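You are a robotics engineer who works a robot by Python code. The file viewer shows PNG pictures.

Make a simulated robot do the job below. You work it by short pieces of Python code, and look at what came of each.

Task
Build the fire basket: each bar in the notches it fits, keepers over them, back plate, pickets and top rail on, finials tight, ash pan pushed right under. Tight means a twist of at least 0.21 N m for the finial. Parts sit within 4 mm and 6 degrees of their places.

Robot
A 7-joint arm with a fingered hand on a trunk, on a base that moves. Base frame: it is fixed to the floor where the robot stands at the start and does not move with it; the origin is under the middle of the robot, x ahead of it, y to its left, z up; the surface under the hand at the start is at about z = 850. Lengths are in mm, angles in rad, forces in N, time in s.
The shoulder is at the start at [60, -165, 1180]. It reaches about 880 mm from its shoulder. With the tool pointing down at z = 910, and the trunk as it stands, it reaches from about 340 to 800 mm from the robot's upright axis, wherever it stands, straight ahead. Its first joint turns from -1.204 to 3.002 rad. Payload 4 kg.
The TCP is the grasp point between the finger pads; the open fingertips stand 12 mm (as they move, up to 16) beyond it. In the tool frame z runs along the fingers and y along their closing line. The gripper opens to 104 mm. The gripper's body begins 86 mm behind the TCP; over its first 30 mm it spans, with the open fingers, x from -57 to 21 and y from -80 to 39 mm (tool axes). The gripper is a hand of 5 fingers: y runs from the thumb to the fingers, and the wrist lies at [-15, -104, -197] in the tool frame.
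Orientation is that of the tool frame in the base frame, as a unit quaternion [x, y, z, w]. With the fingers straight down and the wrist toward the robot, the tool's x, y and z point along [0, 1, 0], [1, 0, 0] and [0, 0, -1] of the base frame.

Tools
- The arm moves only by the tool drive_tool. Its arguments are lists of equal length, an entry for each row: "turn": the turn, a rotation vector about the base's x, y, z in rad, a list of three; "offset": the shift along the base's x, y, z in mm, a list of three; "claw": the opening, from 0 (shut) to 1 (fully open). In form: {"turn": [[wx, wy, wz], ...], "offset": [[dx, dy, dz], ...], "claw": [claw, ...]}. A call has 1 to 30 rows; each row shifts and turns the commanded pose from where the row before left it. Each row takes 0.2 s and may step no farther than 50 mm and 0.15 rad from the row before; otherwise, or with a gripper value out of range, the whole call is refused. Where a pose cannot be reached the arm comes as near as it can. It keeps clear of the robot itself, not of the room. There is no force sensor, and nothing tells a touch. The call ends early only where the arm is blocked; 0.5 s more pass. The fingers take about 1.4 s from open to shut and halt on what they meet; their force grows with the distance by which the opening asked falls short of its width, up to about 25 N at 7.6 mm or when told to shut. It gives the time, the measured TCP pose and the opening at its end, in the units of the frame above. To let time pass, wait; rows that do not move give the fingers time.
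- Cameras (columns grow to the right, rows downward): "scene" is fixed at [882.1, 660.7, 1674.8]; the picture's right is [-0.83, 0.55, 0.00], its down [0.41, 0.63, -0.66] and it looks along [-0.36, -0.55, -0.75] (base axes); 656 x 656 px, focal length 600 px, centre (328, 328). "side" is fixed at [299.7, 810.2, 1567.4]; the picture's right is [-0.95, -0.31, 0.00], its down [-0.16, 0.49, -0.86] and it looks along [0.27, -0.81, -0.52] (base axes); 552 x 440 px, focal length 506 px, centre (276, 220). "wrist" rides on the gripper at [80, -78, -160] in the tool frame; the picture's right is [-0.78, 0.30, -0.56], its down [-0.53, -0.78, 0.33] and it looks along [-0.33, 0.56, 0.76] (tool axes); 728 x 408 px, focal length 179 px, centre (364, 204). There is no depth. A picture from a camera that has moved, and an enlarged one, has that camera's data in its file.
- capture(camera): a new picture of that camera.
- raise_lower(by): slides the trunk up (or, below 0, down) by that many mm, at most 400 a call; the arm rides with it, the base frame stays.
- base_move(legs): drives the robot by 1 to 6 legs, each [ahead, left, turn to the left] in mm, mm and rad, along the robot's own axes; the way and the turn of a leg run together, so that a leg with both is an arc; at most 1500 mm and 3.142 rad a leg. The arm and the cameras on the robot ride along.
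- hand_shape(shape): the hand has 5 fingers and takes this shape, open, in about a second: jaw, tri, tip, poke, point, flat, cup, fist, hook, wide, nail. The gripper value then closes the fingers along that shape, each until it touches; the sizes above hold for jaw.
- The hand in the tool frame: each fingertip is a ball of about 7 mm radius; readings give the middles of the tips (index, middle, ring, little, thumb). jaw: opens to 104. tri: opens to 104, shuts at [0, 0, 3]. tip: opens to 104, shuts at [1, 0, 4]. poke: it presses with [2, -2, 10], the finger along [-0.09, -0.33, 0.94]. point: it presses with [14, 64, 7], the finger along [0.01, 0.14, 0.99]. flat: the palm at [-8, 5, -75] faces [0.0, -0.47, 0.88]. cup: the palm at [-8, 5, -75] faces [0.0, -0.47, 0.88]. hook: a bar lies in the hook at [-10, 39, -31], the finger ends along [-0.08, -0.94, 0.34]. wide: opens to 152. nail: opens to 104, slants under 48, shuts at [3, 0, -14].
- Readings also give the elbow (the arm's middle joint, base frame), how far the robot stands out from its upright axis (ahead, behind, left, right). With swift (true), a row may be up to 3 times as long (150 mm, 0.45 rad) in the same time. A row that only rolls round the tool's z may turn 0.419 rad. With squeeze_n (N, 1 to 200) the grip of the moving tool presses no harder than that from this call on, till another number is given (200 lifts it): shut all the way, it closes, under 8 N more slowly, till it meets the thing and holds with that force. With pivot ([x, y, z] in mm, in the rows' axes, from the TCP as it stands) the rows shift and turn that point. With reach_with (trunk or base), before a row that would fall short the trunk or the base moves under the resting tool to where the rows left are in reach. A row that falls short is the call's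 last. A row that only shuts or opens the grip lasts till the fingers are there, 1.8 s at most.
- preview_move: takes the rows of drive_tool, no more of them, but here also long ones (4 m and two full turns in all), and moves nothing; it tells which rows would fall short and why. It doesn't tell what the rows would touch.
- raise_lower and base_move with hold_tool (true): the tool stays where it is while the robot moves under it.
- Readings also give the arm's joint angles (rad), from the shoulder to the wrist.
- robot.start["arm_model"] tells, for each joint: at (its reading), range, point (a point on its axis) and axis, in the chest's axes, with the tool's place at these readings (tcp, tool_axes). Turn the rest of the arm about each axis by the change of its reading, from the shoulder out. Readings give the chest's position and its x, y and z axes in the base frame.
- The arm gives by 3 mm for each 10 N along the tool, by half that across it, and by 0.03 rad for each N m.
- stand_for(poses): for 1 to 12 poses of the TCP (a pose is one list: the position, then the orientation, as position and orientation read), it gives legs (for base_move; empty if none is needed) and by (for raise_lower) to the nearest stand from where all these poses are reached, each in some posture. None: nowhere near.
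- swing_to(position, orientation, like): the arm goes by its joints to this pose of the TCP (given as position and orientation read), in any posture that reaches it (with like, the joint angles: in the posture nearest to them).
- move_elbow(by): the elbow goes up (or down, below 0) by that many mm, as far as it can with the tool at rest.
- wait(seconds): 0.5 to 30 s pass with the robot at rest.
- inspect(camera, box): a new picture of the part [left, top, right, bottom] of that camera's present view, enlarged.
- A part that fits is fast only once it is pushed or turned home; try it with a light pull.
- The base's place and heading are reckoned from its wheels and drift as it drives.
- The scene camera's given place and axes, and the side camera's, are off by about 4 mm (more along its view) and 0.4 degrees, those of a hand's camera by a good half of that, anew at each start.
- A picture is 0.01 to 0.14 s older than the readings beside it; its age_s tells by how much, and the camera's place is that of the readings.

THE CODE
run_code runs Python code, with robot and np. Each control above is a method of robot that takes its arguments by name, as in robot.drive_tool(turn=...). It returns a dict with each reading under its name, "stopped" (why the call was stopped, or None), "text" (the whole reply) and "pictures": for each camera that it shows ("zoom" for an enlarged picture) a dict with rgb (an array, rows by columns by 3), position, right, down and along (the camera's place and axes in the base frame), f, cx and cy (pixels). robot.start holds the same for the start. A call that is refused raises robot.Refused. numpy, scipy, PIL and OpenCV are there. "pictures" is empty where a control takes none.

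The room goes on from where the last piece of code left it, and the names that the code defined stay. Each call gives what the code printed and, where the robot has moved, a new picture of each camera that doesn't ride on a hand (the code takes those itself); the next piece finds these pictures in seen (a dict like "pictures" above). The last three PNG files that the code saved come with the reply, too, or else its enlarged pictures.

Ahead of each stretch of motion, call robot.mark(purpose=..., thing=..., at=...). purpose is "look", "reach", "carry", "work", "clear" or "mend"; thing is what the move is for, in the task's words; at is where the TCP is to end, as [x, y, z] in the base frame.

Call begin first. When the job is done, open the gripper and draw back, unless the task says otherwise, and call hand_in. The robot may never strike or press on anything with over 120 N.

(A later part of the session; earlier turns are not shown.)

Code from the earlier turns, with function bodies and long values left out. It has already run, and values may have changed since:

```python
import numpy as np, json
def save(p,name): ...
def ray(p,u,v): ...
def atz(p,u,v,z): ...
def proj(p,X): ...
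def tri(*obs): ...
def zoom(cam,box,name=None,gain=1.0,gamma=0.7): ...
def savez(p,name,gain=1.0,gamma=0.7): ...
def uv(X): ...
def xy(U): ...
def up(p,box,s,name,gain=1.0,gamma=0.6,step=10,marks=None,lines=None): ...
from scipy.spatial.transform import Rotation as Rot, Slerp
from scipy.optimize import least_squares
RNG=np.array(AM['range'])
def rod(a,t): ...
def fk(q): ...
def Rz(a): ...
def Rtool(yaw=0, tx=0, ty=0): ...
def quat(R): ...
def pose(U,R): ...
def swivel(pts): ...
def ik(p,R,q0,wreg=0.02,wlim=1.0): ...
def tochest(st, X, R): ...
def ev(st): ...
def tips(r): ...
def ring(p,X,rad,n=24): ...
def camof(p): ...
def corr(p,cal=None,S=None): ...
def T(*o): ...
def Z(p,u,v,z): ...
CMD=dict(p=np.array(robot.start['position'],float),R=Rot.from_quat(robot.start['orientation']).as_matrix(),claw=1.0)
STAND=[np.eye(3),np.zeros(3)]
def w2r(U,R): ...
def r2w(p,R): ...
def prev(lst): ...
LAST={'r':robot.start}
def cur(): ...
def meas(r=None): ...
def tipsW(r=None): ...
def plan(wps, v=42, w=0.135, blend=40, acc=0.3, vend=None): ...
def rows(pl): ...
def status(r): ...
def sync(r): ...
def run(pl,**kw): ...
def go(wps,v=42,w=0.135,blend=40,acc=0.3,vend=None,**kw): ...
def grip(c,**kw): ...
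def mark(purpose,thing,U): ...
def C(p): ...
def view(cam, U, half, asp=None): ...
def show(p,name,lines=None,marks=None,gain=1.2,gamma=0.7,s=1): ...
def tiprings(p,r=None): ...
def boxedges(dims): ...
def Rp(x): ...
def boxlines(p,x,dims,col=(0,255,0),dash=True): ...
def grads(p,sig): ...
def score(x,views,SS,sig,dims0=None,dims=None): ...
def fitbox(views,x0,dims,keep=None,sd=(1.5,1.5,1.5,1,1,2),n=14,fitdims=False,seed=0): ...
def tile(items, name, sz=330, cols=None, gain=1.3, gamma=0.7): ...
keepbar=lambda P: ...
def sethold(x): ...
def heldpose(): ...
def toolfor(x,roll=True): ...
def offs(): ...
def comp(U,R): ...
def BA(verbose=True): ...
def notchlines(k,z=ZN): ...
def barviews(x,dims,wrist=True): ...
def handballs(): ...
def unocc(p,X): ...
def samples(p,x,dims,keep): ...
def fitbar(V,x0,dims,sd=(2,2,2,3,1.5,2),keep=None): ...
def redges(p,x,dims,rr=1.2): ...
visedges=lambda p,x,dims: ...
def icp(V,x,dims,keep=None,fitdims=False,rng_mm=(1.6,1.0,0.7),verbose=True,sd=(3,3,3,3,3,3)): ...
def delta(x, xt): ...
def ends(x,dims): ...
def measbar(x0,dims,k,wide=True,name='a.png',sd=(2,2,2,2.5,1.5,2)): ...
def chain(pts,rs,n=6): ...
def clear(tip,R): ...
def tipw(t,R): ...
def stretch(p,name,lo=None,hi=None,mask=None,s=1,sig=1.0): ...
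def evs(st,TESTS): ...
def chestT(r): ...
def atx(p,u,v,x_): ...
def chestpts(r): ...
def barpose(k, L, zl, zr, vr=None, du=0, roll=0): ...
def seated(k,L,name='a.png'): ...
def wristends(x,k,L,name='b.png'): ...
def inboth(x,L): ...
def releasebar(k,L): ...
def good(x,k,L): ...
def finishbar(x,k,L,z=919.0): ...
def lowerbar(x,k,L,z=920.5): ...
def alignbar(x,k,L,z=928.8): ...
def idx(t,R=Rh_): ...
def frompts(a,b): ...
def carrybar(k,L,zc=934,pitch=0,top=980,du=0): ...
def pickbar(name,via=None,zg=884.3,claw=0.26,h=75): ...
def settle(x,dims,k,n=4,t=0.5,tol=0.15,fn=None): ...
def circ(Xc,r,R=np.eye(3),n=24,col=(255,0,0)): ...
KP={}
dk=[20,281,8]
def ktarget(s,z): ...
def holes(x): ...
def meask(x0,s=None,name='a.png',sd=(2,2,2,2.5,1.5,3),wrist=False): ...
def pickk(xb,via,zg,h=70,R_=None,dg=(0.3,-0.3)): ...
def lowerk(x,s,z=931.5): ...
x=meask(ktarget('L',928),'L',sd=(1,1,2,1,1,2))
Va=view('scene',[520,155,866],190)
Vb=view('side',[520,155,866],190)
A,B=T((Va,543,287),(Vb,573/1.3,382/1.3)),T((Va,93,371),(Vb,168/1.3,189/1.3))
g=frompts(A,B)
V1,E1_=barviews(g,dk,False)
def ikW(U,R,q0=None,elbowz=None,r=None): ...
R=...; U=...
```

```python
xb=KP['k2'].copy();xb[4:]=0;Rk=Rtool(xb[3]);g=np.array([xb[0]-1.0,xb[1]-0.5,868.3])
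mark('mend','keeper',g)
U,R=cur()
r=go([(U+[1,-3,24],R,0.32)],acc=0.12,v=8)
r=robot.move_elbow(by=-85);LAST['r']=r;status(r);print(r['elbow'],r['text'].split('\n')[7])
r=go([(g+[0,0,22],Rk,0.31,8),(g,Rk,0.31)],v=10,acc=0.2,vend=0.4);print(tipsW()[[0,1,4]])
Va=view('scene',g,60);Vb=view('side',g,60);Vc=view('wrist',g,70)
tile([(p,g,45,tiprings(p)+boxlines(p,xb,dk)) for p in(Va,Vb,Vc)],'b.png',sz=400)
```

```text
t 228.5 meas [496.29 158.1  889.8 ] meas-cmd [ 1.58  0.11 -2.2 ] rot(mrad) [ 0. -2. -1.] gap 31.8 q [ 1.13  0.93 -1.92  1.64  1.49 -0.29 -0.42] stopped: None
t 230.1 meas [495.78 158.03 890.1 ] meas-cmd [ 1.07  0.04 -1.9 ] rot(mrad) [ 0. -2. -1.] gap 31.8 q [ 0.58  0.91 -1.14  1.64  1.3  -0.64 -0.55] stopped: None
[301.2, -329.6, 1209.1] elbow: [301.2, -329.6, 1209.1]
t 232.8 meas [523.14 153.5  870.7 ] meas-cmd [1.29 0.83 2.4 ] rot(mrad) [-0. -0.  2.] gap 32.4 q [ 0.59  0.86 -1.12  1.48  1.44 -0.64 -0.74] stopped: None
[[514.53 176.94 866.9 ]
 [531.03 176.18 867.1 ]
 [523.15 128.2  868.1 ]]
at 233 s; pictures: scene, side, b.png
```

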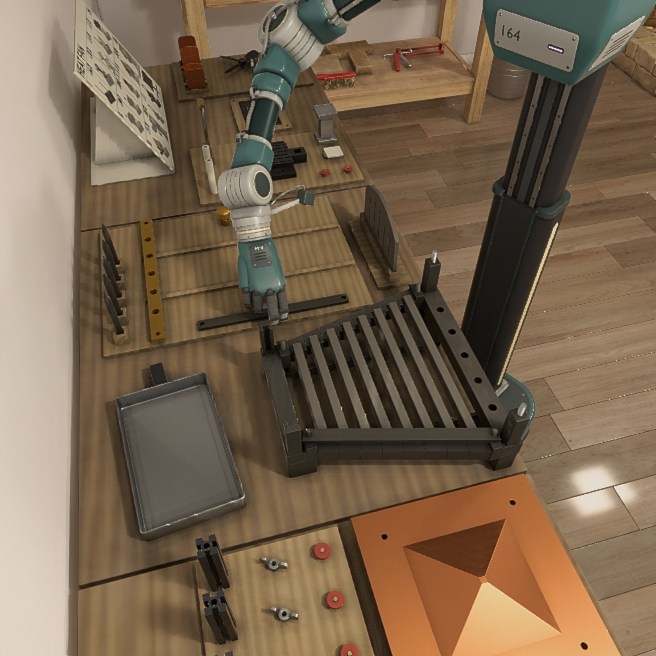

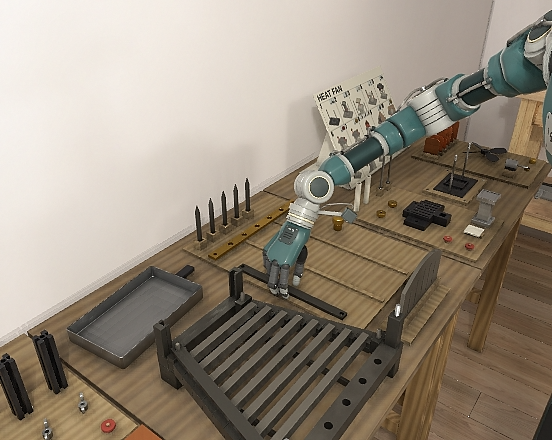

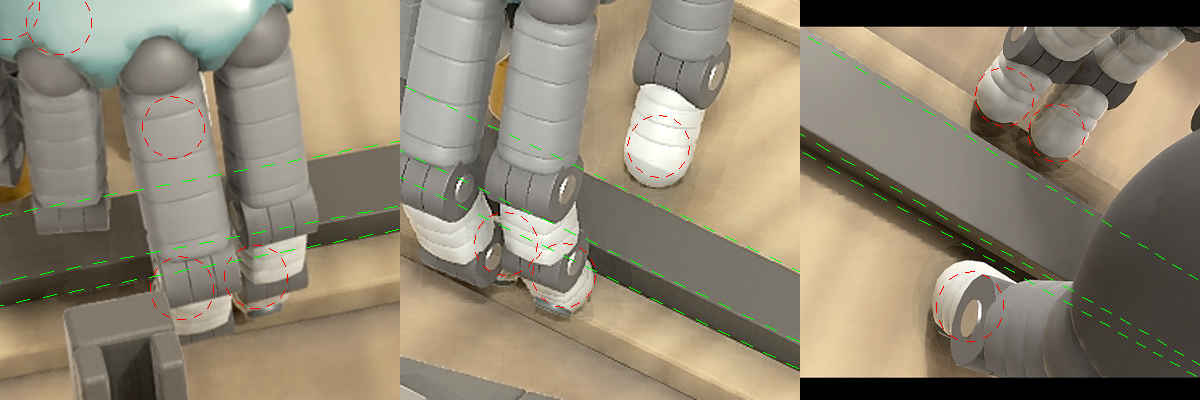

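```python
Rk=Rtool(xb[3],3.5,0)
r=go([(g+[0,0,0.6],Rk,0.29)],acc=0.15)
r=grip(0.10,squeeze_n=200)
r=robot.wait(seconds=1.0);LAST['r']=r;print(r['finger_gap'],r['fingertips']);print(tipsW()[[0,1,4]])
x=meask(xb,sd=(1,1.5,1,1,0.5,3));sethold(x)
U,R=cur();mark('carry','keeper',[405,261,935])
r=go([(U+[0,1,22],R,None)],acc=0.12,v=8);print(r['fingertips'])
x=meask(heldpose(),name='b.png',sd=(1,1.5,3,2,2,6))
```

```text
t 234.1 meas [523.39 155.59 871.7 ] meas-cmd [1.54 2.92 2.8 ] rot(mrad) [ 9. -5. -0.] gap 29.8 q [ 0.61  0.85 -1.14  1.49  1.36 -0.68 -0.66] stopped: None
t 235.4 meas [522.92 156.7  873.1 ] meas-cmd [1.06 4.02 4.2 ] rot(mrad) [11. -4. -0.] gap 15.7 q [ 0.62  0.85 -1.14  1.49  1.36 -0.69 -0.65] stopped: None
15.8 [[8.8, 13.3, 2.7], [-8.7, 14.3, 2.3], [-24.9, -5.3, -65.3], [-37.6, -4.2, -70.1], [0.6, -8.9, 0.3]]
[[514.58 169.69 869.63]
 [532.09 170.61 870.03]
 [522.64 147.61 873.3 ]]
fit [522.3  155.87 862.65  88.42  -0.01  -5.42] score 103.2 of 121 others [(103.2, 0.0), (103.2, 0.0), (103.2, 0.0), (103.2, 0.0), (103.2, 0.0)]
icp [522.3  156.12 862.99  88.47  -0.05  -5.5 ]  n 120 med 0.34 out 1
in hand [ 1.03  0.17 10.11]
t 239.0 meas [522.57 156.48 891.3 ] meas-cmd [0.72 2.8  0.4 ] rot(mrad) [ 1. -2. -0.] gap 10.6 q [ 0.63  0.88 -1.14  1.54  1.34 -0.72 -0.6 ] stopped: None
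[[9.3, 11.8, 4.2], [-8.9, 12.3, 4.6], [-25.2, -6.6, -55.2], [-35.5, -7.7, -62.4], [-0.8, -12.9, 3.5]]
fit [521.77 154.33 866.45  93.02  -1.96   0.55] score 99.3 of 121 others [(92.8, 4.5), (89.0, 8.7), (64.7, 6.3), (50.6, 5.0), (35.5, 11.0)]
icp [521.85 150.87 863.02  91.58  -0.49   0.01]  n 122 med 0.31 out 0
at 239 s; pictures: scene, side, a.png, b.png
```

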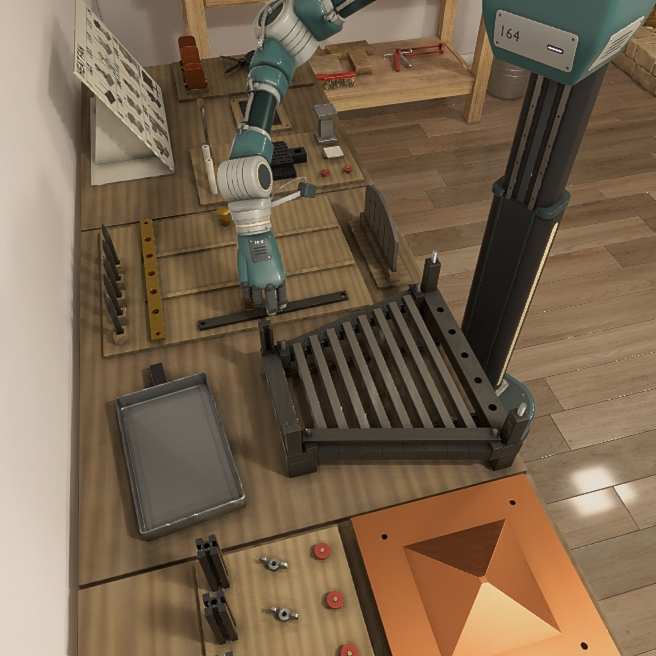

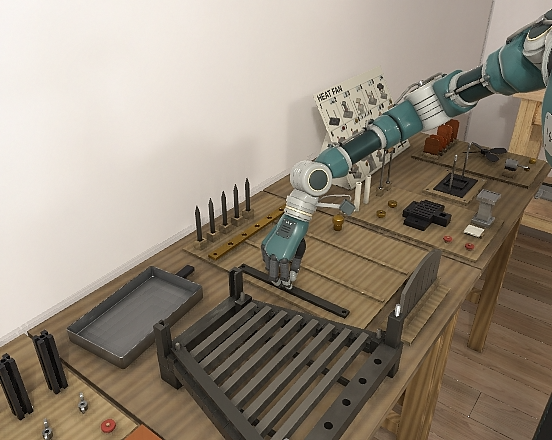

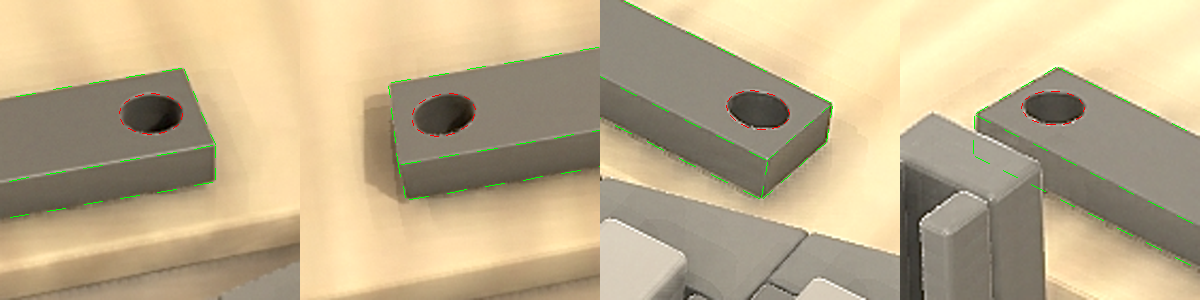

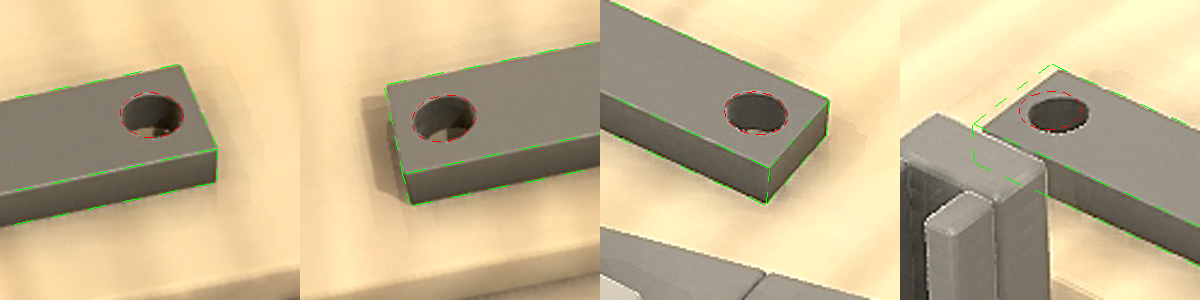

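```python
g0=np.array([521.8,150,862.2,91.5,0,0]);V1,E1_=barviews(g0,dk,False);xb=icp(V1,g0,dk,sd=(3,3,0.05,3,0.01,0.1));xb[4:]=0;KP['k2']=xb
Rk=Rtool(xb[3]);mark('mend','keeper',[xb[0]+2,xb[1],862])
r=go([([xb[0]+1,xb[1]-0.5,903],Rk,None)],acc=0.15)
r=robot.hand_shape(shape='nail');LAST['r']=r;CMD['claw']=1.0;print(r['finger_gap'],r['fingertips'])
r=grip(0.30);print(r['fingertips']);print(tipsW())
U,R=meas()
Va=view('scene',U,60);Vb=view('side',U,60);Vc=view('wrist',U,70)
tile([(p,U+[0,0,5],50,tiprings(p)+boxlines(p,xb,dk)) for p in(Va,Vb,Vc)],'b.png',sz=400)
```

```text
icp [521.82 150.05 862.18  91.11  -0.    -0.  ]  n 125 med 0.32 out 0
t 240.2 meas [523.18 150.25 901.2 ] meas-cmd [ 0.36  0.7  -1.8 ] rot(mrad) [-4. -3.  3.] gap 10.6 q [ 0.61  0.91 -1.11  1.57  1.44 -0.69 -0.71] stopped: None
99.4 [[1.2, 55.1, 4.4], [-8.8, -4.7, -45.0], [-25.2, -6.6, -55.2], [-36.8, -8.4, -61.6], [0.1, -58.5, 1.1]]
t 243.1 meas [523.12 150.44 901.  ] meas-cmd [ 0.29  0.88 -2.  ] rot(mrad) [-4. -1.  3.] gap 31.7 q [ 0.61  0.91 -1.11  1.57  1.44 -0.69 -0.71] stopped: None
[[2.0, 20.9, -14.5], [-9.1, -3.7, -47.3], [-25.2, -6.6, -55.2], [-36.5, -8.5, -62.1], [2.2, -23.4, -14.3]]
[[520.63 171.34 915.42]
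 [532.27 147.13 948.32]
 [548.42 144.63 956.24]
 [559.76 143.01 963.15]
 [521.44 127.05 915.39]]
at 243 s; pictures: scene, side, b.png
```

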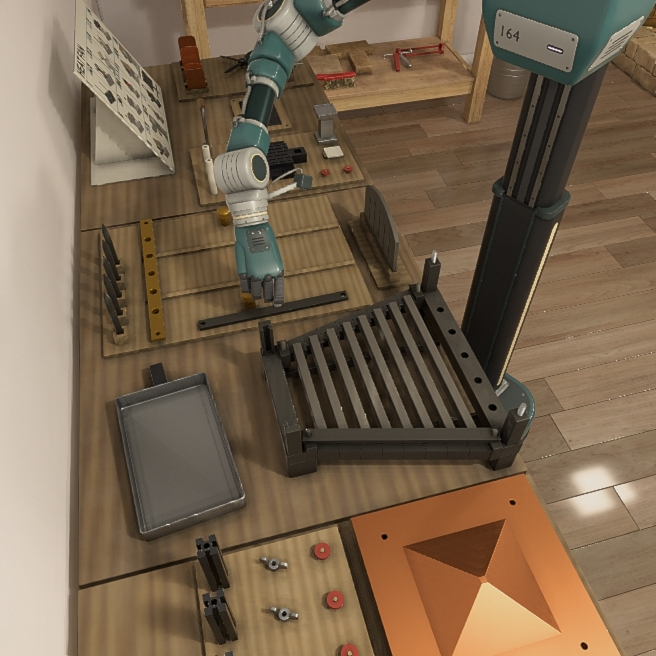

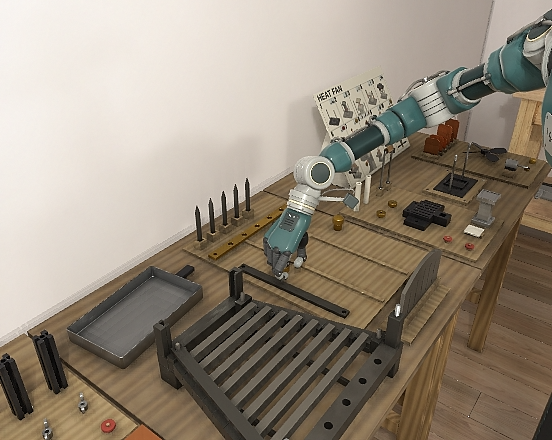

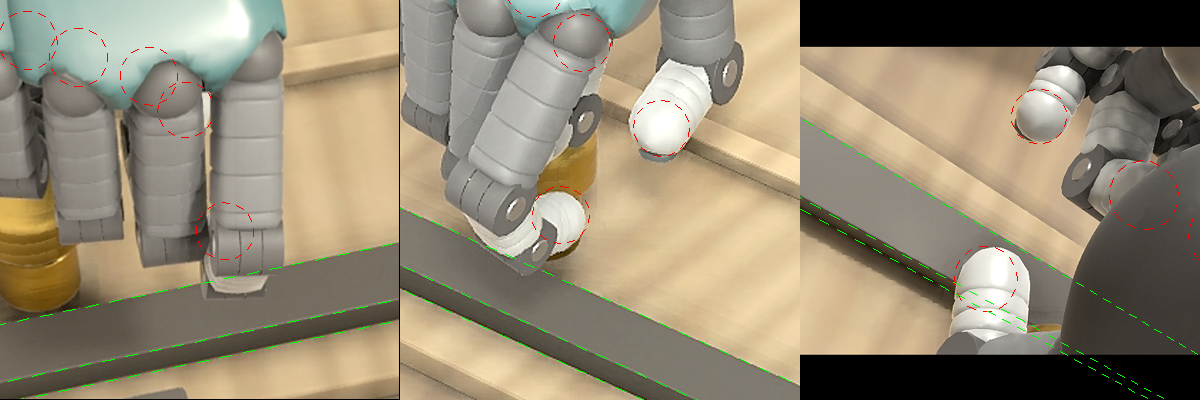

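```python
Rk=Rtool(xb[3]-6);g=np.array([523.4,150.3,853.0])
mark('reach','keeper',g)
r=go([(g+[0,0,25],Rk,0.30,8),(g,Rk,0.30)],v=10,acc=0.2,vend=0.3);print(r['fingertips']);print(tipsW()[[0,4]])
Va=view('scene',g,60);Vb=view('side',g,60);Vc=view('wrist',g+[0,0,15],70)
tile([(p,g+[5,0,20],50,tiprings(p)+boxlines(p,xb,dk)) for p in(Va,Vb,Vc)],'b.png',sz=400)
```

```text
t 246.5 meas [523.81 151.51 852.2 ] meas-cmd [ 0.41  1.21 -0.8 ] rot(mrad) [0. 0. 0.] gap 31.7 q [ 0.55  0.84 -1.12  1.46  1.36 -0.58 -0.65] stopped: None
[[2.0, 20.9, -14.5], [-8.7, -2.5, -47.3], [-25.2, -6.6, -55.2], [-36.5, -7.8, -61.7], [2.0, -22.7, -15.1]]
[[523.6  172.51 866.7 ]
 [519.89 129.07 867.3 ]]
at 247 s; pictures: scene, side, b.png
```

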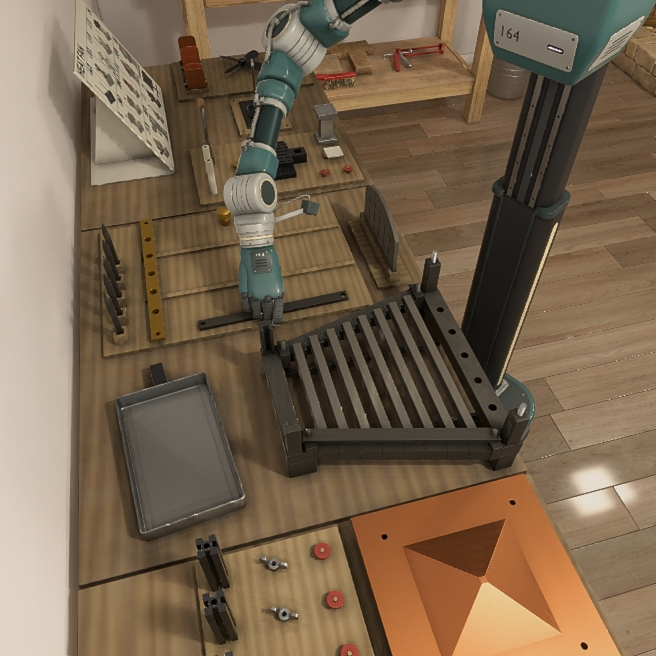

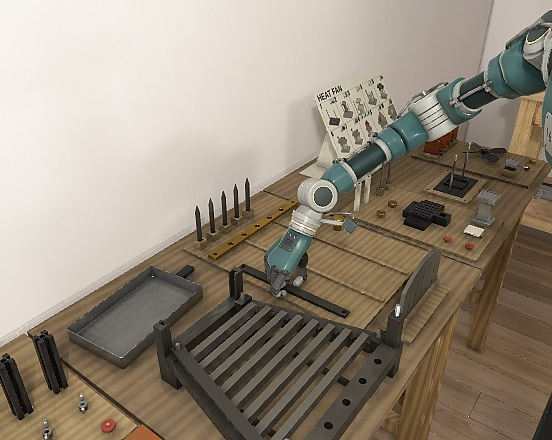

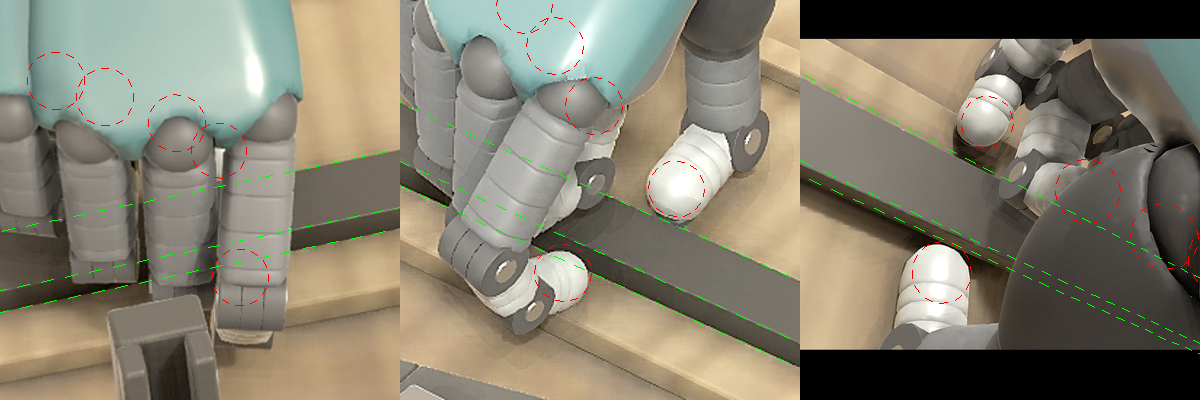

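```python
r=grip(0.0,squeeze_n=7);print(r['fingertips']);print(tipsW()[[0,4]])
x=meask(xb,sd=(1,1.5,1,2,0.5,5));sethold(x)
Vb=view('side',g,60);Vc=view('wrist',g+[0,0,15],70)
tile([(p,g+[5,0,15],35,tiprings(p)+boxlines(p,x,dk)) for p in(Vb,Vc)],'b.png',sz=400)
```

```text
t 248.0 meas [523.62 151.45 851.1 ] meas-cmd [ 0.22  1.15 -1.9 ] rot(mrad) [0. 0. 0.] gap 16.9 q [ 0.55  0.84 -1.11  1.46  1.36 -0.58 -0.65] stopped: None
[[2.8, 15.2, -14.8], [-8.5, -2.6, -51.8], [-24.7, -6.9, -59.4], [-36.0, -8.1, -66.3], [3.1, -17.0, -15.9]]
[[522.13 166.83 865.9 ]
 [519.09 134.77 867.  ]]
fit [521.82 150.15 862.13  91.25  -0.09   1.32] score 109.1 of 121 others [(109.1, 0.0), (109.1, 0.1), (109.1, 0.0), (109.1, 0.0), (108.8, 0.4)]
icp [521.86 149.91 862.01  91.16  -0.05  -0.02]  n 119 med 0.3 out 0
in hand [  1.62  -1.69 -10.91]
at 248 s; pictures: scene, side, a.png, b.png
```

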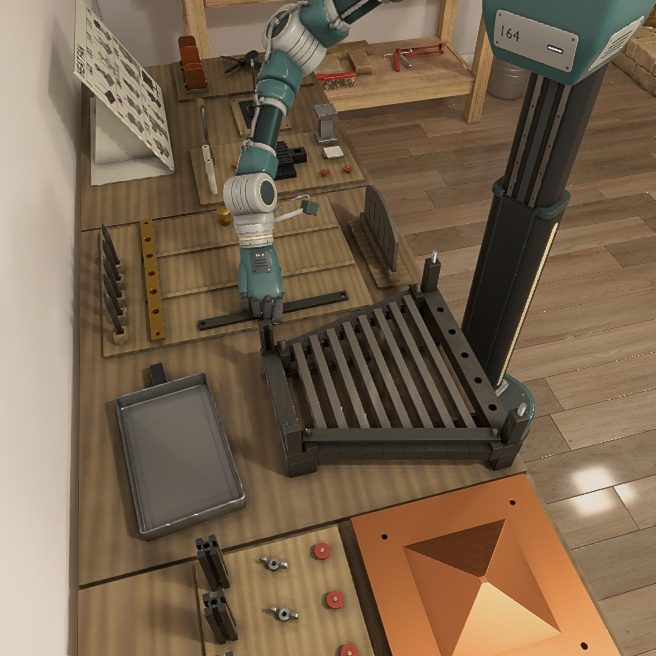

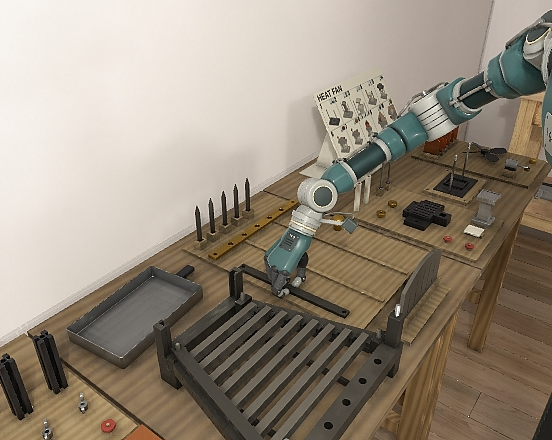

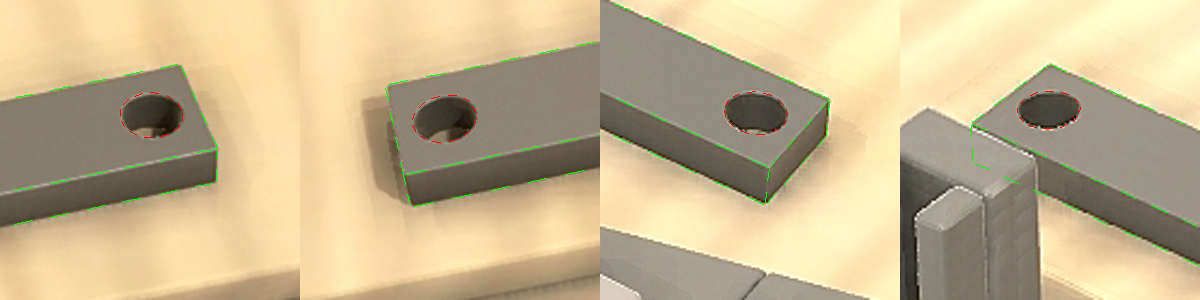

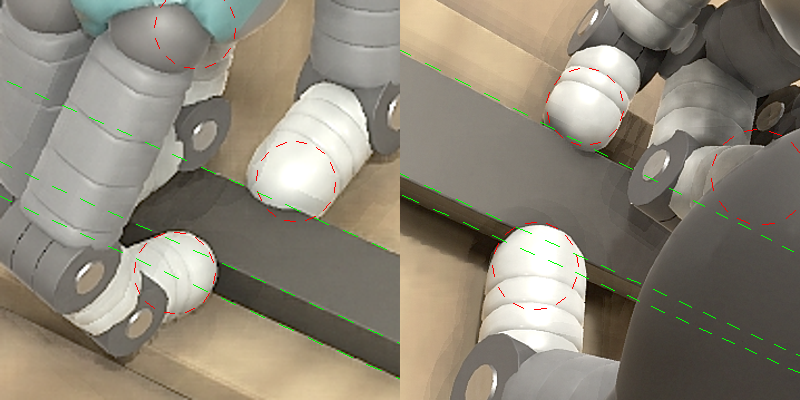

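```python
import inspect as _ins
xt=ktarget('R',955);print(xt)
mark('carry','keeper',[xt[0],xt[1],921])
U,R=cur()
r=go([(U+[0,0,22],None,None)],v=8,acc=0.5,vend=1)
r=robot.wait(seconds=0.5);LAST['r']=r;print(r['finger_gap'],r['fingertips'])
x1=meask(heldpose(),sd=(2,2,8,2.5,2.5,3))
```

```text
[405.23 261.18 955.   104.9    0.     0.  ]
t 249.5 meas [524.7 151.7 874.9] meas-cmd [ 1.3  1.4 -0.1] rot(mrad) [-2. -0.  0.] gap 2.1 q [ 0.56  0.88 -1.11  1.52  1.33 -0.61 -0.59] stopped: None
0.1 [[4.1, 3.4, -13.4], [-8.4, -3.6, -47.2], [-25.1, -7.0, -54.7], [-35.5, -7.1, -61.7], [2.7, -6.8, -14.7]]
fit [521.09 151.64 861.98  89.5   -0.09   0.88] score 110.1 of 121 others [(104.0, 3.0), (103.9, 3.5), (98.5, 4.3), (92.7, 7.4), (47.5, 4.5)]
icp [521.11 151.62 862.08  89.48  -0.06  -0.01]  n 130 med 0.33 out 1
at 250 s; pictures: scene, side, a.png
```

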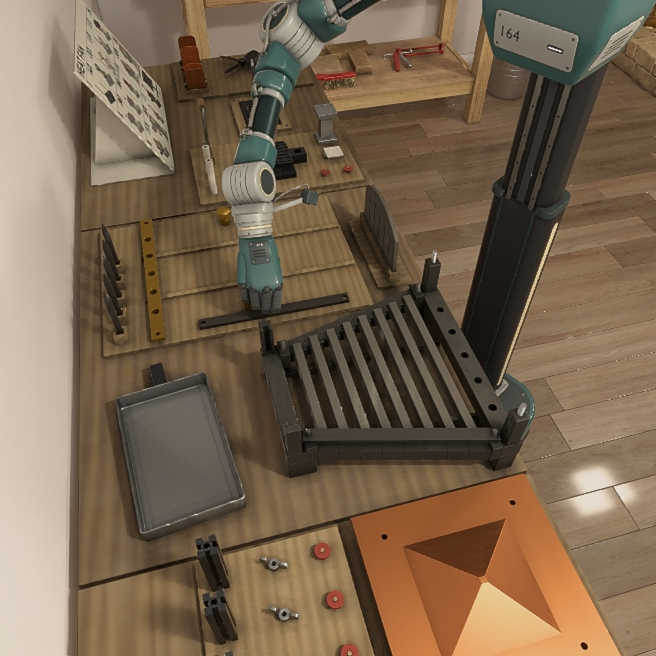

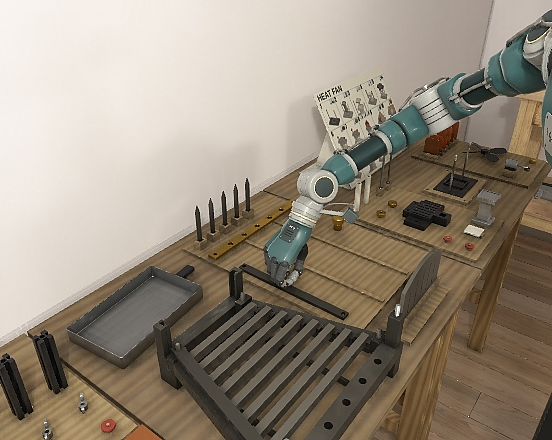

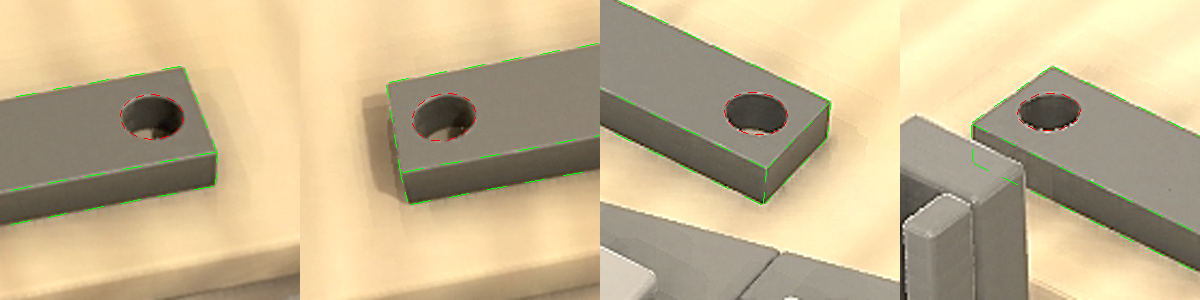

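```python
x=x1.copy();KP['k2']=x
tp=tipsW();print(tp)
c=(tp[0]+tp[4])/2
pw=view('wrist',c,35);show(pw,'a.png',tiprings(pw),gain=1.3)
ps=view('side',c,40);show(ps,'b.png',gain=1.3)
pc=view('scene',c+[0,0,-10],60);show(pc,'c.png',gain=1.3)
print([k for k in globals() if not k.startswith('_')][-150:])
```

```text
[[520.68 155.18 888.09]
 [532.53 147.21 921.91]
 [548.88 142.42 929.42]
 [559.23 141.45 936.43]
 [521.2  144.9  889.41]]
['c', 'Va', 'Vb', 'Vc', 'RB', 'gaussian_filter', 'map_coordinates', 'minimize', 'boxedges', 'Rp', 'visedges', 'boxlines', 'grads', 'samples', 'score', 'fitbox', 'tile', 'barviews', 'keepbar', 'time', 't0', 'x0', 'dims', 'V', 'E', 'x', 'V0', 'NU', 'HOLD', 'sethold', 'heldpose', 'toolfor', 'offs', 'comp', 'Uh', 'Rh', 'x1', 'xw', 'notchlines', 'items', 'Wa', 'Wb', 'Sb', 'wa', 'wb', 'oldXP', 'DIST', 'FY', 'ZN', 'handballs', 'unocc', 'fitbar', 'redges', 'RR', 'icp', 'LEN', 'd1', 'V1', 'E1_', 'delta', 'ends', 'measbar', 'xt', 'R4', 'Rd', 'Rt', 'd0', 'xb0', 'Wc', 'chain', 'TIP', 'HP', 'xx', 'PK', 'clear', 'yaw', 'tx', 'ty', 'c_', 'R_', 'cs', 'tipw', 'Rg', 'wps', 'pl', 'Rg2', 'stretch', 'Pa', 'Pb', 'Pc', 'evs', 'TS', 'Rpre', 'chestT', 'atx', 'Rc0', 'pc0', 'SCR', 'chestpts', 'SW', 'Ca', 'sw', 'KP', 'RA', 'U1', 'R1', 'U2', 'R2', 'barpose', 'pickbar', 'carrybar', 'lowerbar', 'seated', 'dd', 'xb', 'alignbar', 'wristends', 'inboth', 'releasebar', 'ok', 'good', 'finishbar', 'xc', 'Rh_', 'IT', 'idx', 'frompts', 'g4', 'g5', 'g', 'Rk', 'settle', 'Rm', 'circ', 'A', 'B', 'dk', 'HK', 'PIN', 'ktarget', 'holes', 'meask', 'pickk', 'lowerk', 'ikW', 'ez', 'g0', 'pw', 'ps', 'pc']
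at 250 s; pictures: a.png, b.png, c.png
```

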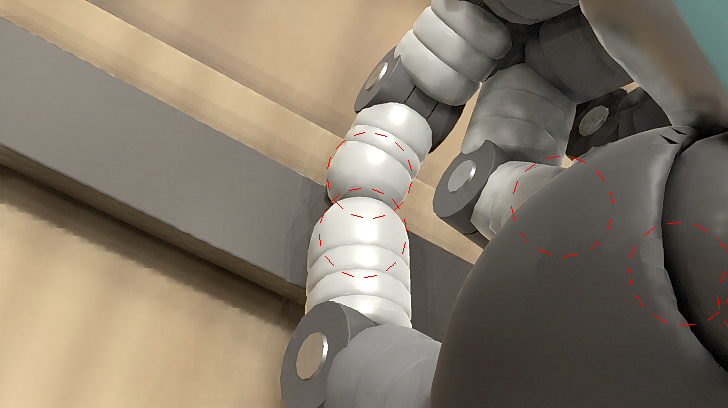

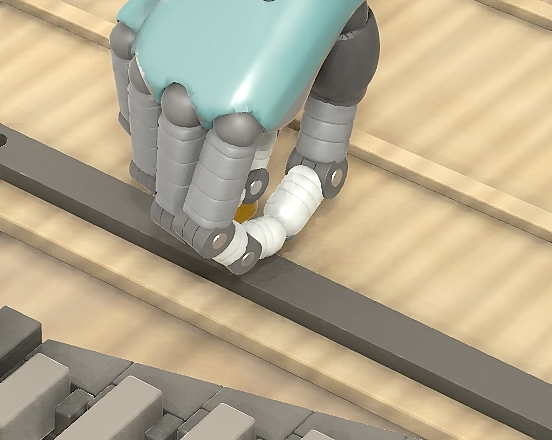

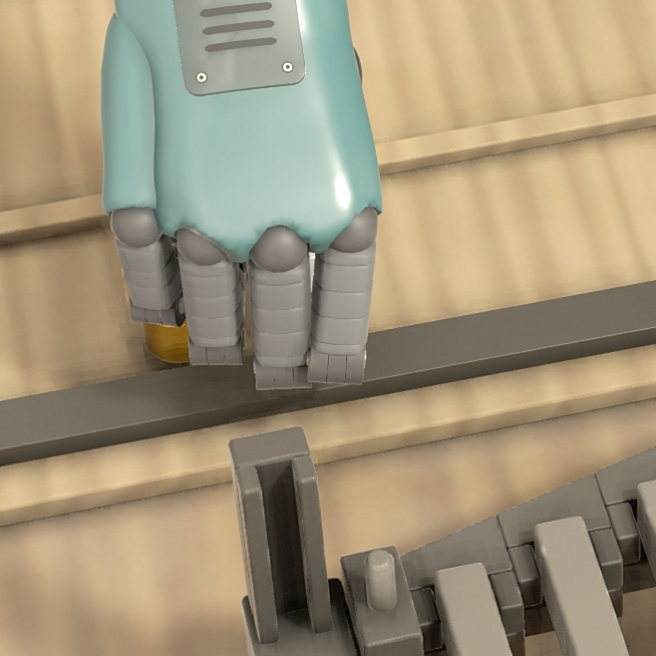

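```python
pa=view('side',[470,172,858],45);pb=view('scene',[480,172,858],45);pc=view('side',[600,172,858],60);pd=view('scene',[600,172,858],45)
def seg(a,b,col=(255,0,0),st=6):
    a=np.array(a,float);b=np.array(b,float);n=max(1,int(np.linalg.norm(b-a)/st));n+=(n+1)%2
    return [(xy(a+(b-a)*i/n),xy(a+(b-a)*(i+1)/n),col) for i in range(0,n,2)]
L=seg([400,176,858.2],[700,176,858.2])+seg([400,176,851.5],[700,176,851.5],(0,0,255))
tile([(pa,[470,172,858],30,L),(pb,[480,172,858],30,L),(pc,[630,172,858],25,L),(pd,[600,172,858],30,L)],'a.png',sz=450,cols=2,gain=1.0)
```

```text
at 250 s; pictures: a.png
```

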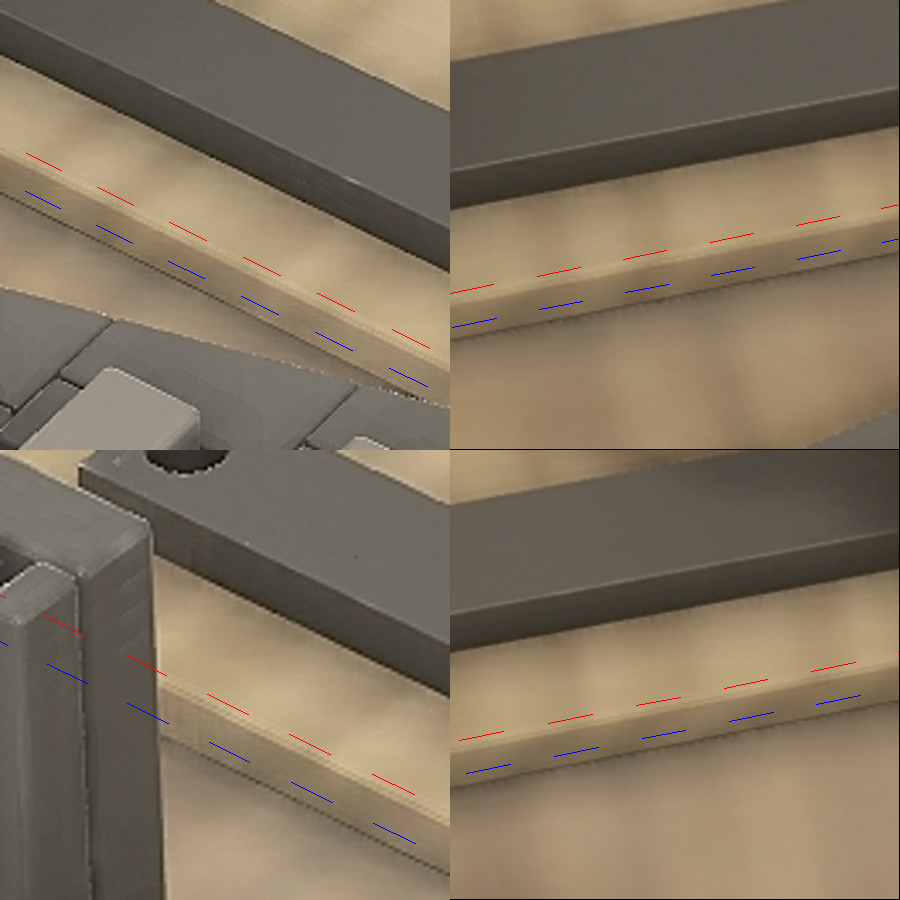

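```python
Rk=Rtool(89.5,4,0)
for U in ([521,160,895],[521,160,874],[521,171,872]):
    print(ikW(np.array(U,float),Rk)[:2])
mark('mend','keeper',[521,171,872])
r=go([([520.3,159,896],Rk,None)])
r=robot.hand_shape(shape='tri');LAST['r']=r;CMD['claw']=1.0;print(r['fingertips'])
r=go([([520.3,160,881],Rk,0.48)],v=4,acc=0.5,squeeze_n=200)
print(r['fingertips']);print(tipsW())
```

```text
(array([ 0.64,  0.86, -1.13,  1.55,  1.31, -0.74, -0.57]), np.float64(4.120032038934547e-05))
(array([ 0.62,  0.83, -1.14,  1.49,  1.32, -0.71, -0.61]), np.float64(4.091462815577096e-05))
(array([ 0.63,  0.8 , -1.14,  1.47,  1.3 , -0.72, -0.6 ]), np.float64(5.169722247204207e-05))
t 251.8 meas [520.76 159.35 895.4 ] meas-cmd [ 0.46  0.35 -0.6 ] rot(mrad) [3. 1. 1.] gap 0.1 q [ 0.64  0.87 -1.13  1.56  1.31 -0.74 -0.57] stopped: None
[[7.5, 54.2, 3.8], [-9.6, 55.9, 4.7], [-25.1, -6.3, -59.7], [-36.9, -8.1, -65.3], [1.4, -58.1, 2.0]]
t 255.1 meas [521.9  161.63 879.8 ] meas-cmd [ 1.6   1.63 -1.2 ] rot(mrad) [ 3.  1. -1.] gap 49.3 q [ 0.62  0.84 -1.13  1.51  1.31 -0.72 -0.6 ] stopped: None
[[7.2, 32.1, 3.7], [-8.4, 32.1, 3.9], [-25.5, -7.2, -54.9], [-36.2, -8.0, -61.7], [0.6, -32.2, 2.6]]
[[515.   193.48 873.96]
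 [530.6  193.31 873.75]
 [547.41 157.87 935.04]
 [558.11 157.42 941.87]
 [520.98 129.33 879.36]]
at 255 s; pictures: scene, side
```

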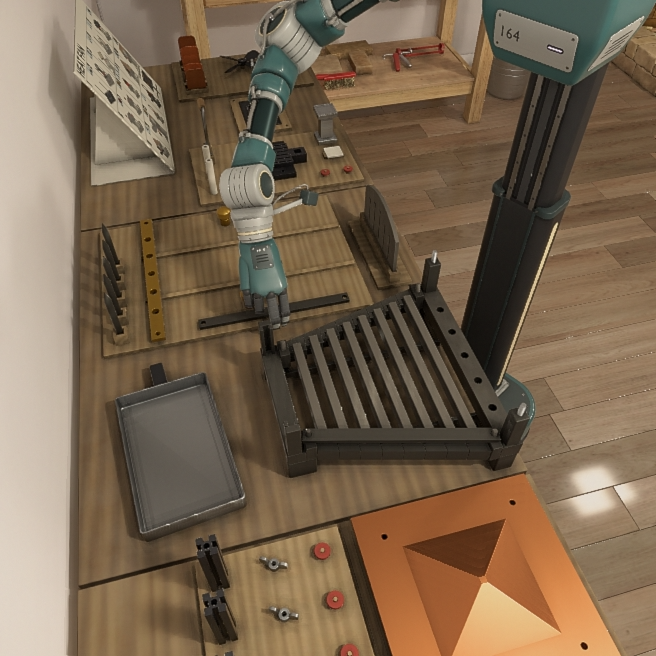

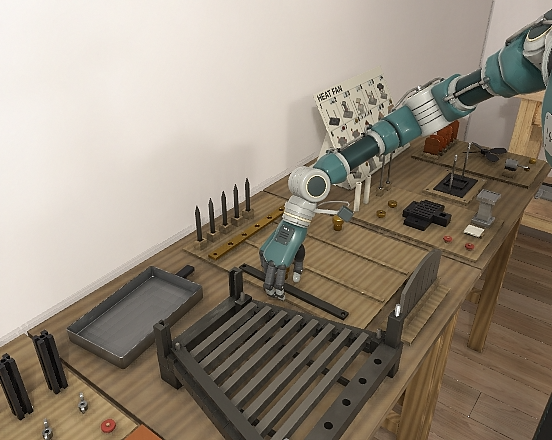

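```python
Rk7=Rtool(89.5,7,0)
r=go([([519.6,160.5,868.3],Rk,0.48,2),([519.6,170.5,868.0],Rk7,0.225)],v=3.0,w=0.012,acc=0.5,vend=1)
print(r['fingertips']);print(tipsW())
x1=meask(np.array([521,171.5,862,89.5,0,0]),sd=(1.5,4,1,4,1,2))
tp=tipsW();c=(tp[0]+tp[4])/2
pw=view('wrist',c,35);show(pw,'b.png',tiprings(pw),gain=1.3)
ps=view('side',c,35);show(ps,'c.png',tiprings(ps),gain=1.3)
```

```text
t 257.8 meas [521.49 171.94 867.8 ] meas-cmd [ 1.89  1.44 -0.2 ] rot(mrad) [ 3. -6.  1.] gap 22.9 q [ 0.66  0.79 -1.18  1.47  1.25 -0.75 -0.53] stopped: None
[[8.4, 16.7, 3.1], [-9.1, 17.5, 2.8], [-24.4, -5.8, -64.2], [-36.5, -7.1, -69.9], [0.9, -13.2, 0.4]]
[[513.26 188.22 862.69]
 [530.76 188.91 863.  ]
 [545.54 173.59 932.37]
 [557.6  172.88 938.26]
 [520.48 158.79 868.96]]
fit [519.92 175.16 864.05  91.43  -1.     0.83] score 86.3 of 119 others [(86.2, 0.2), (86.2, 0.1), (86.1, 0.2), (78.6, 4.0), (75.8, 4.8)]
icp [519.86 175.93 864.61  91.62  -1.18   0.81]  n 101 med 0.23 out 6
at 258 s; pictures: scene, side, a.png, b.png, c.png
```

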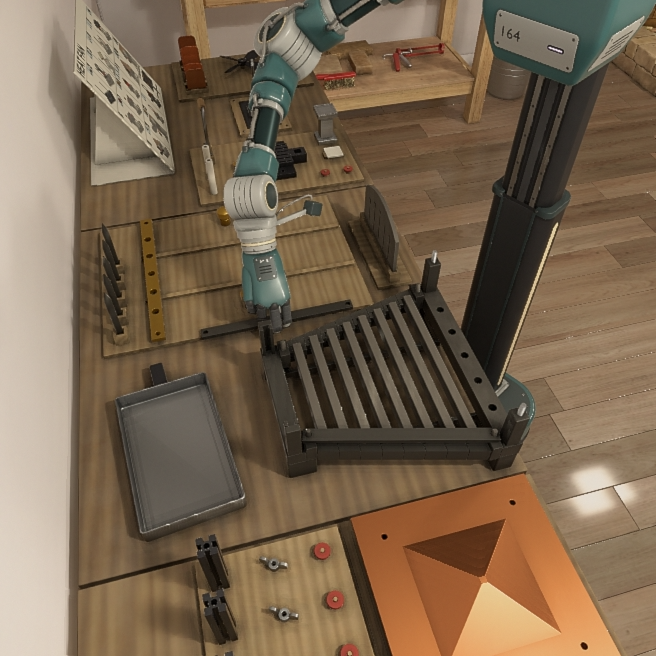

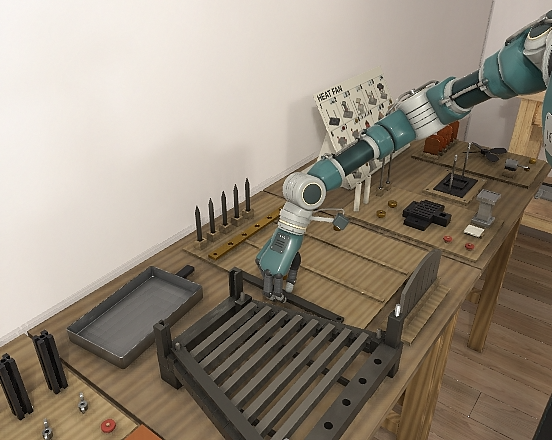

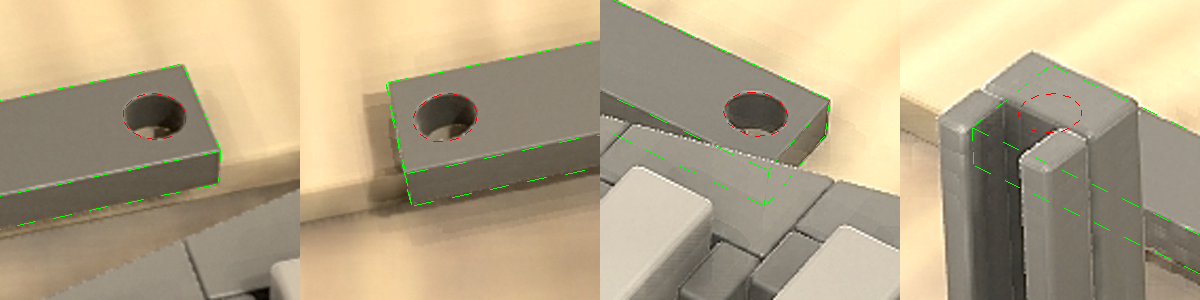

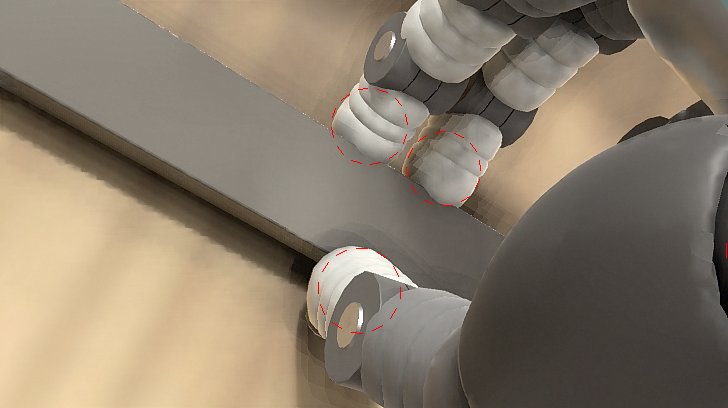

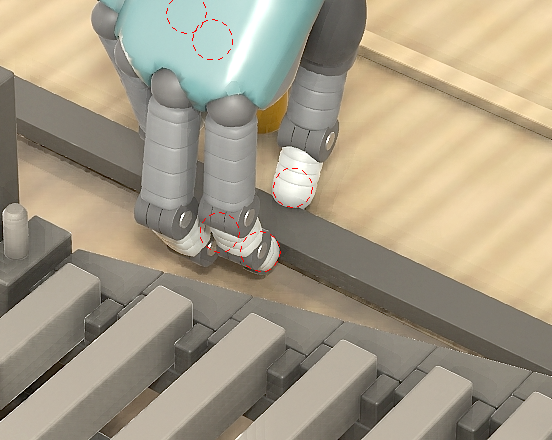

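```python
print('thumb',T((pw,355,294),(ps,295,186)),'index',T((pw,370,126),(ps,261,251)))
V,E=barviews(x1,dk,False)
xs=icp(V[:2],np.array([520,173.5,862.08,91.5,0,0]),dk,sd=(3,3,0.02,3,0.02,0.02))
show(pw,'a.png',boxlines(pw,xs,dk),gain=1.3,s=1.5)
p2=view('side',[520,158,866],12);show(p2,'b.png',boxlines(p2,xs,dk)+ring(p2,xy([520.5,xs[1]-18,866.2]),8),gain=1.3,s=1.5)
r=robot.capture(camera='wrist');print(r['fingertips'] if 'fingertips' in r else r.keys())
```

```text
thumb [520.   157.84 869.25] index [513.16 188.16 863.02]
icp [519.91 173.6  862.08  90.5   -0.     0.  ]  n 53 med 0.2 out 0
dict_keys(['stopped', 'text', 'taken', 'pictures'])
at 258 s; pictures: a.png, b.png
```

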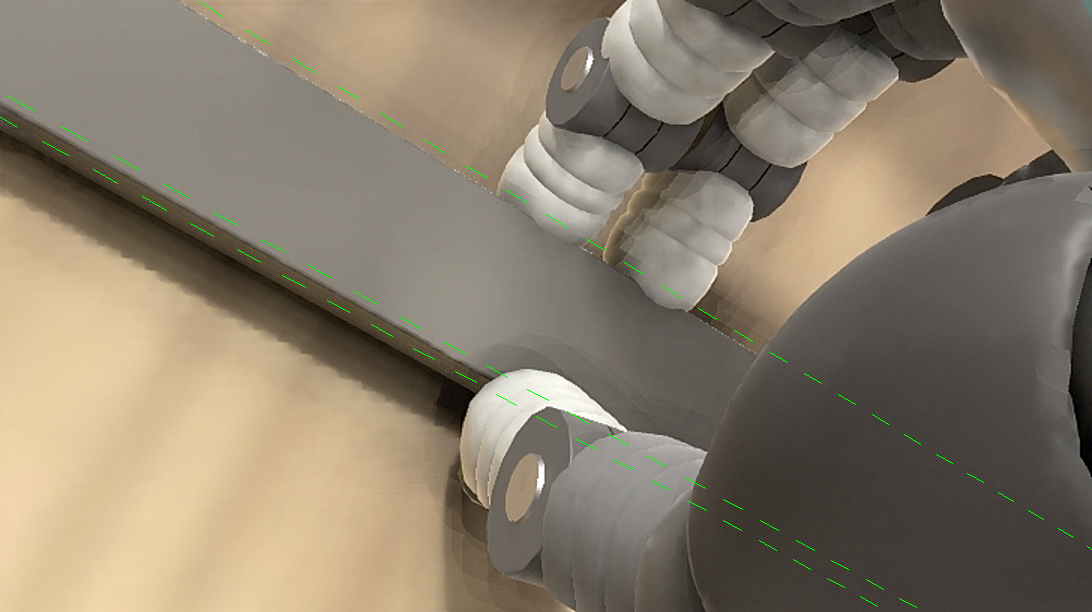

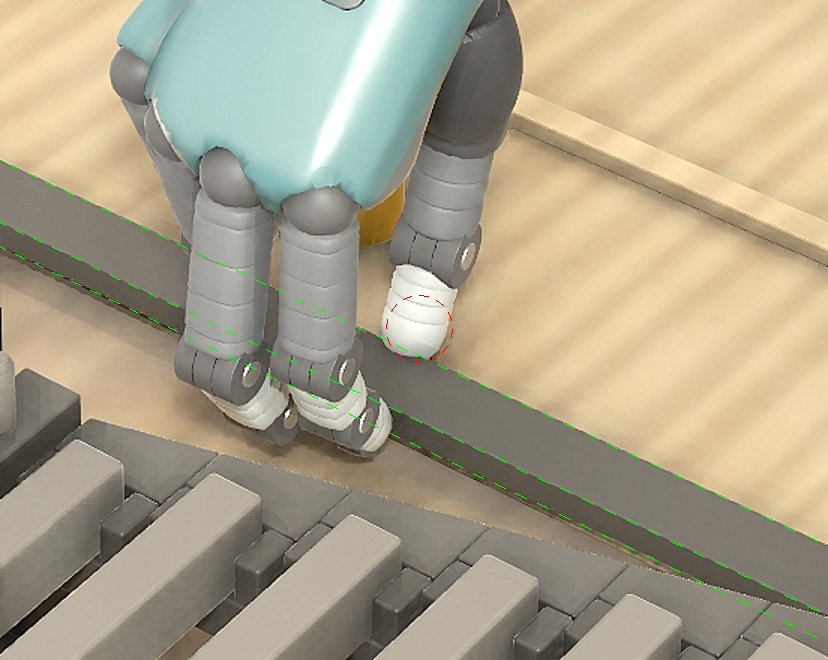

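```python
x=xs.copy();KP['k2']=x
Rn=Rtool(87.5,7,0)
r=go([([520.3,171.5,871.5],None,0.34,2),([521.3,172.2,882],Rn,0.5)],v=6,acc=0.5,vend=1)
r=robot.hand_shape(shape='nail');LAST['r']=r;CMD['claw']=1.0;print(r['fingertips'])
r=go([([521.3,172.2,880],Rn,0.45,1),([521.3,172.2,872],Rn,0.31)],v=2.0,acc=0.6,vend=1)
print(r['fingertips']);tp=tipsW();print(tp)
V,E=barviews(x,dk,False)
xs=icp(V[:2],x,dk,sd=(3,3,0.02,3,0.02,0.02))
c=(tp[0]+tp[4])/2
pw=view('wrist',c,35);show(pw,'b.png',tiprings(pw)+boxlines(pw,xs,dk),gain=1.3)
ps=view('side',c,35);show(ps,'c.png',tiprings(ps)+boxlines(ps,xs,dk),gain=1.3,s=1.5)
```

```text
t 259.3 meas [523.2  173.14 881.4 ] meas-cmd [ 1.9   0.94 -0.6 ] rot(mrad) [2. 0. 5.] gap 50.0 q [ 0.67  0.81 -1.17  1.51  1.23 -0.77 -0.47] stopped: None
[[0.7, 58.2, 2.2], [-8.6, -3.3, -43.9], [-25.1, -8.0, -55.6], [-36.2, -8.3, -62.0], [0.0, -59.1, 1.3]]
t 263.3 meas [522.63 171.37 871.4 ] meas-cmd [ 1.33 -0.83 -0.6 ] rot(mrad) [2. 0. 5.] gap 32.5 q [ 0.66  0.79 -1.17  1.48  1.23 -0.75 -0.49] stopped: None
[[1.7, 23.3, -14.9], [-9.0, -4.0, -46.9], [-25.0, -7.2, -55.0], [-36.2, -8.3, -62.0], [2.1, -23.3, -16.1]]
[[521.91 196.33 883.4 ]
 [531.71 172.67 918.44]
 [547.61 169.84 926.86]
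 [558.8  169.15 933.93]
 [519.72 150.26 890.18]]
icp [519.93 173.59 862.08  90.5   -0.     0.  ]  n 53 med 0.19 out 0
at 263 s; pictures: scene, side, b.png, c.png
```

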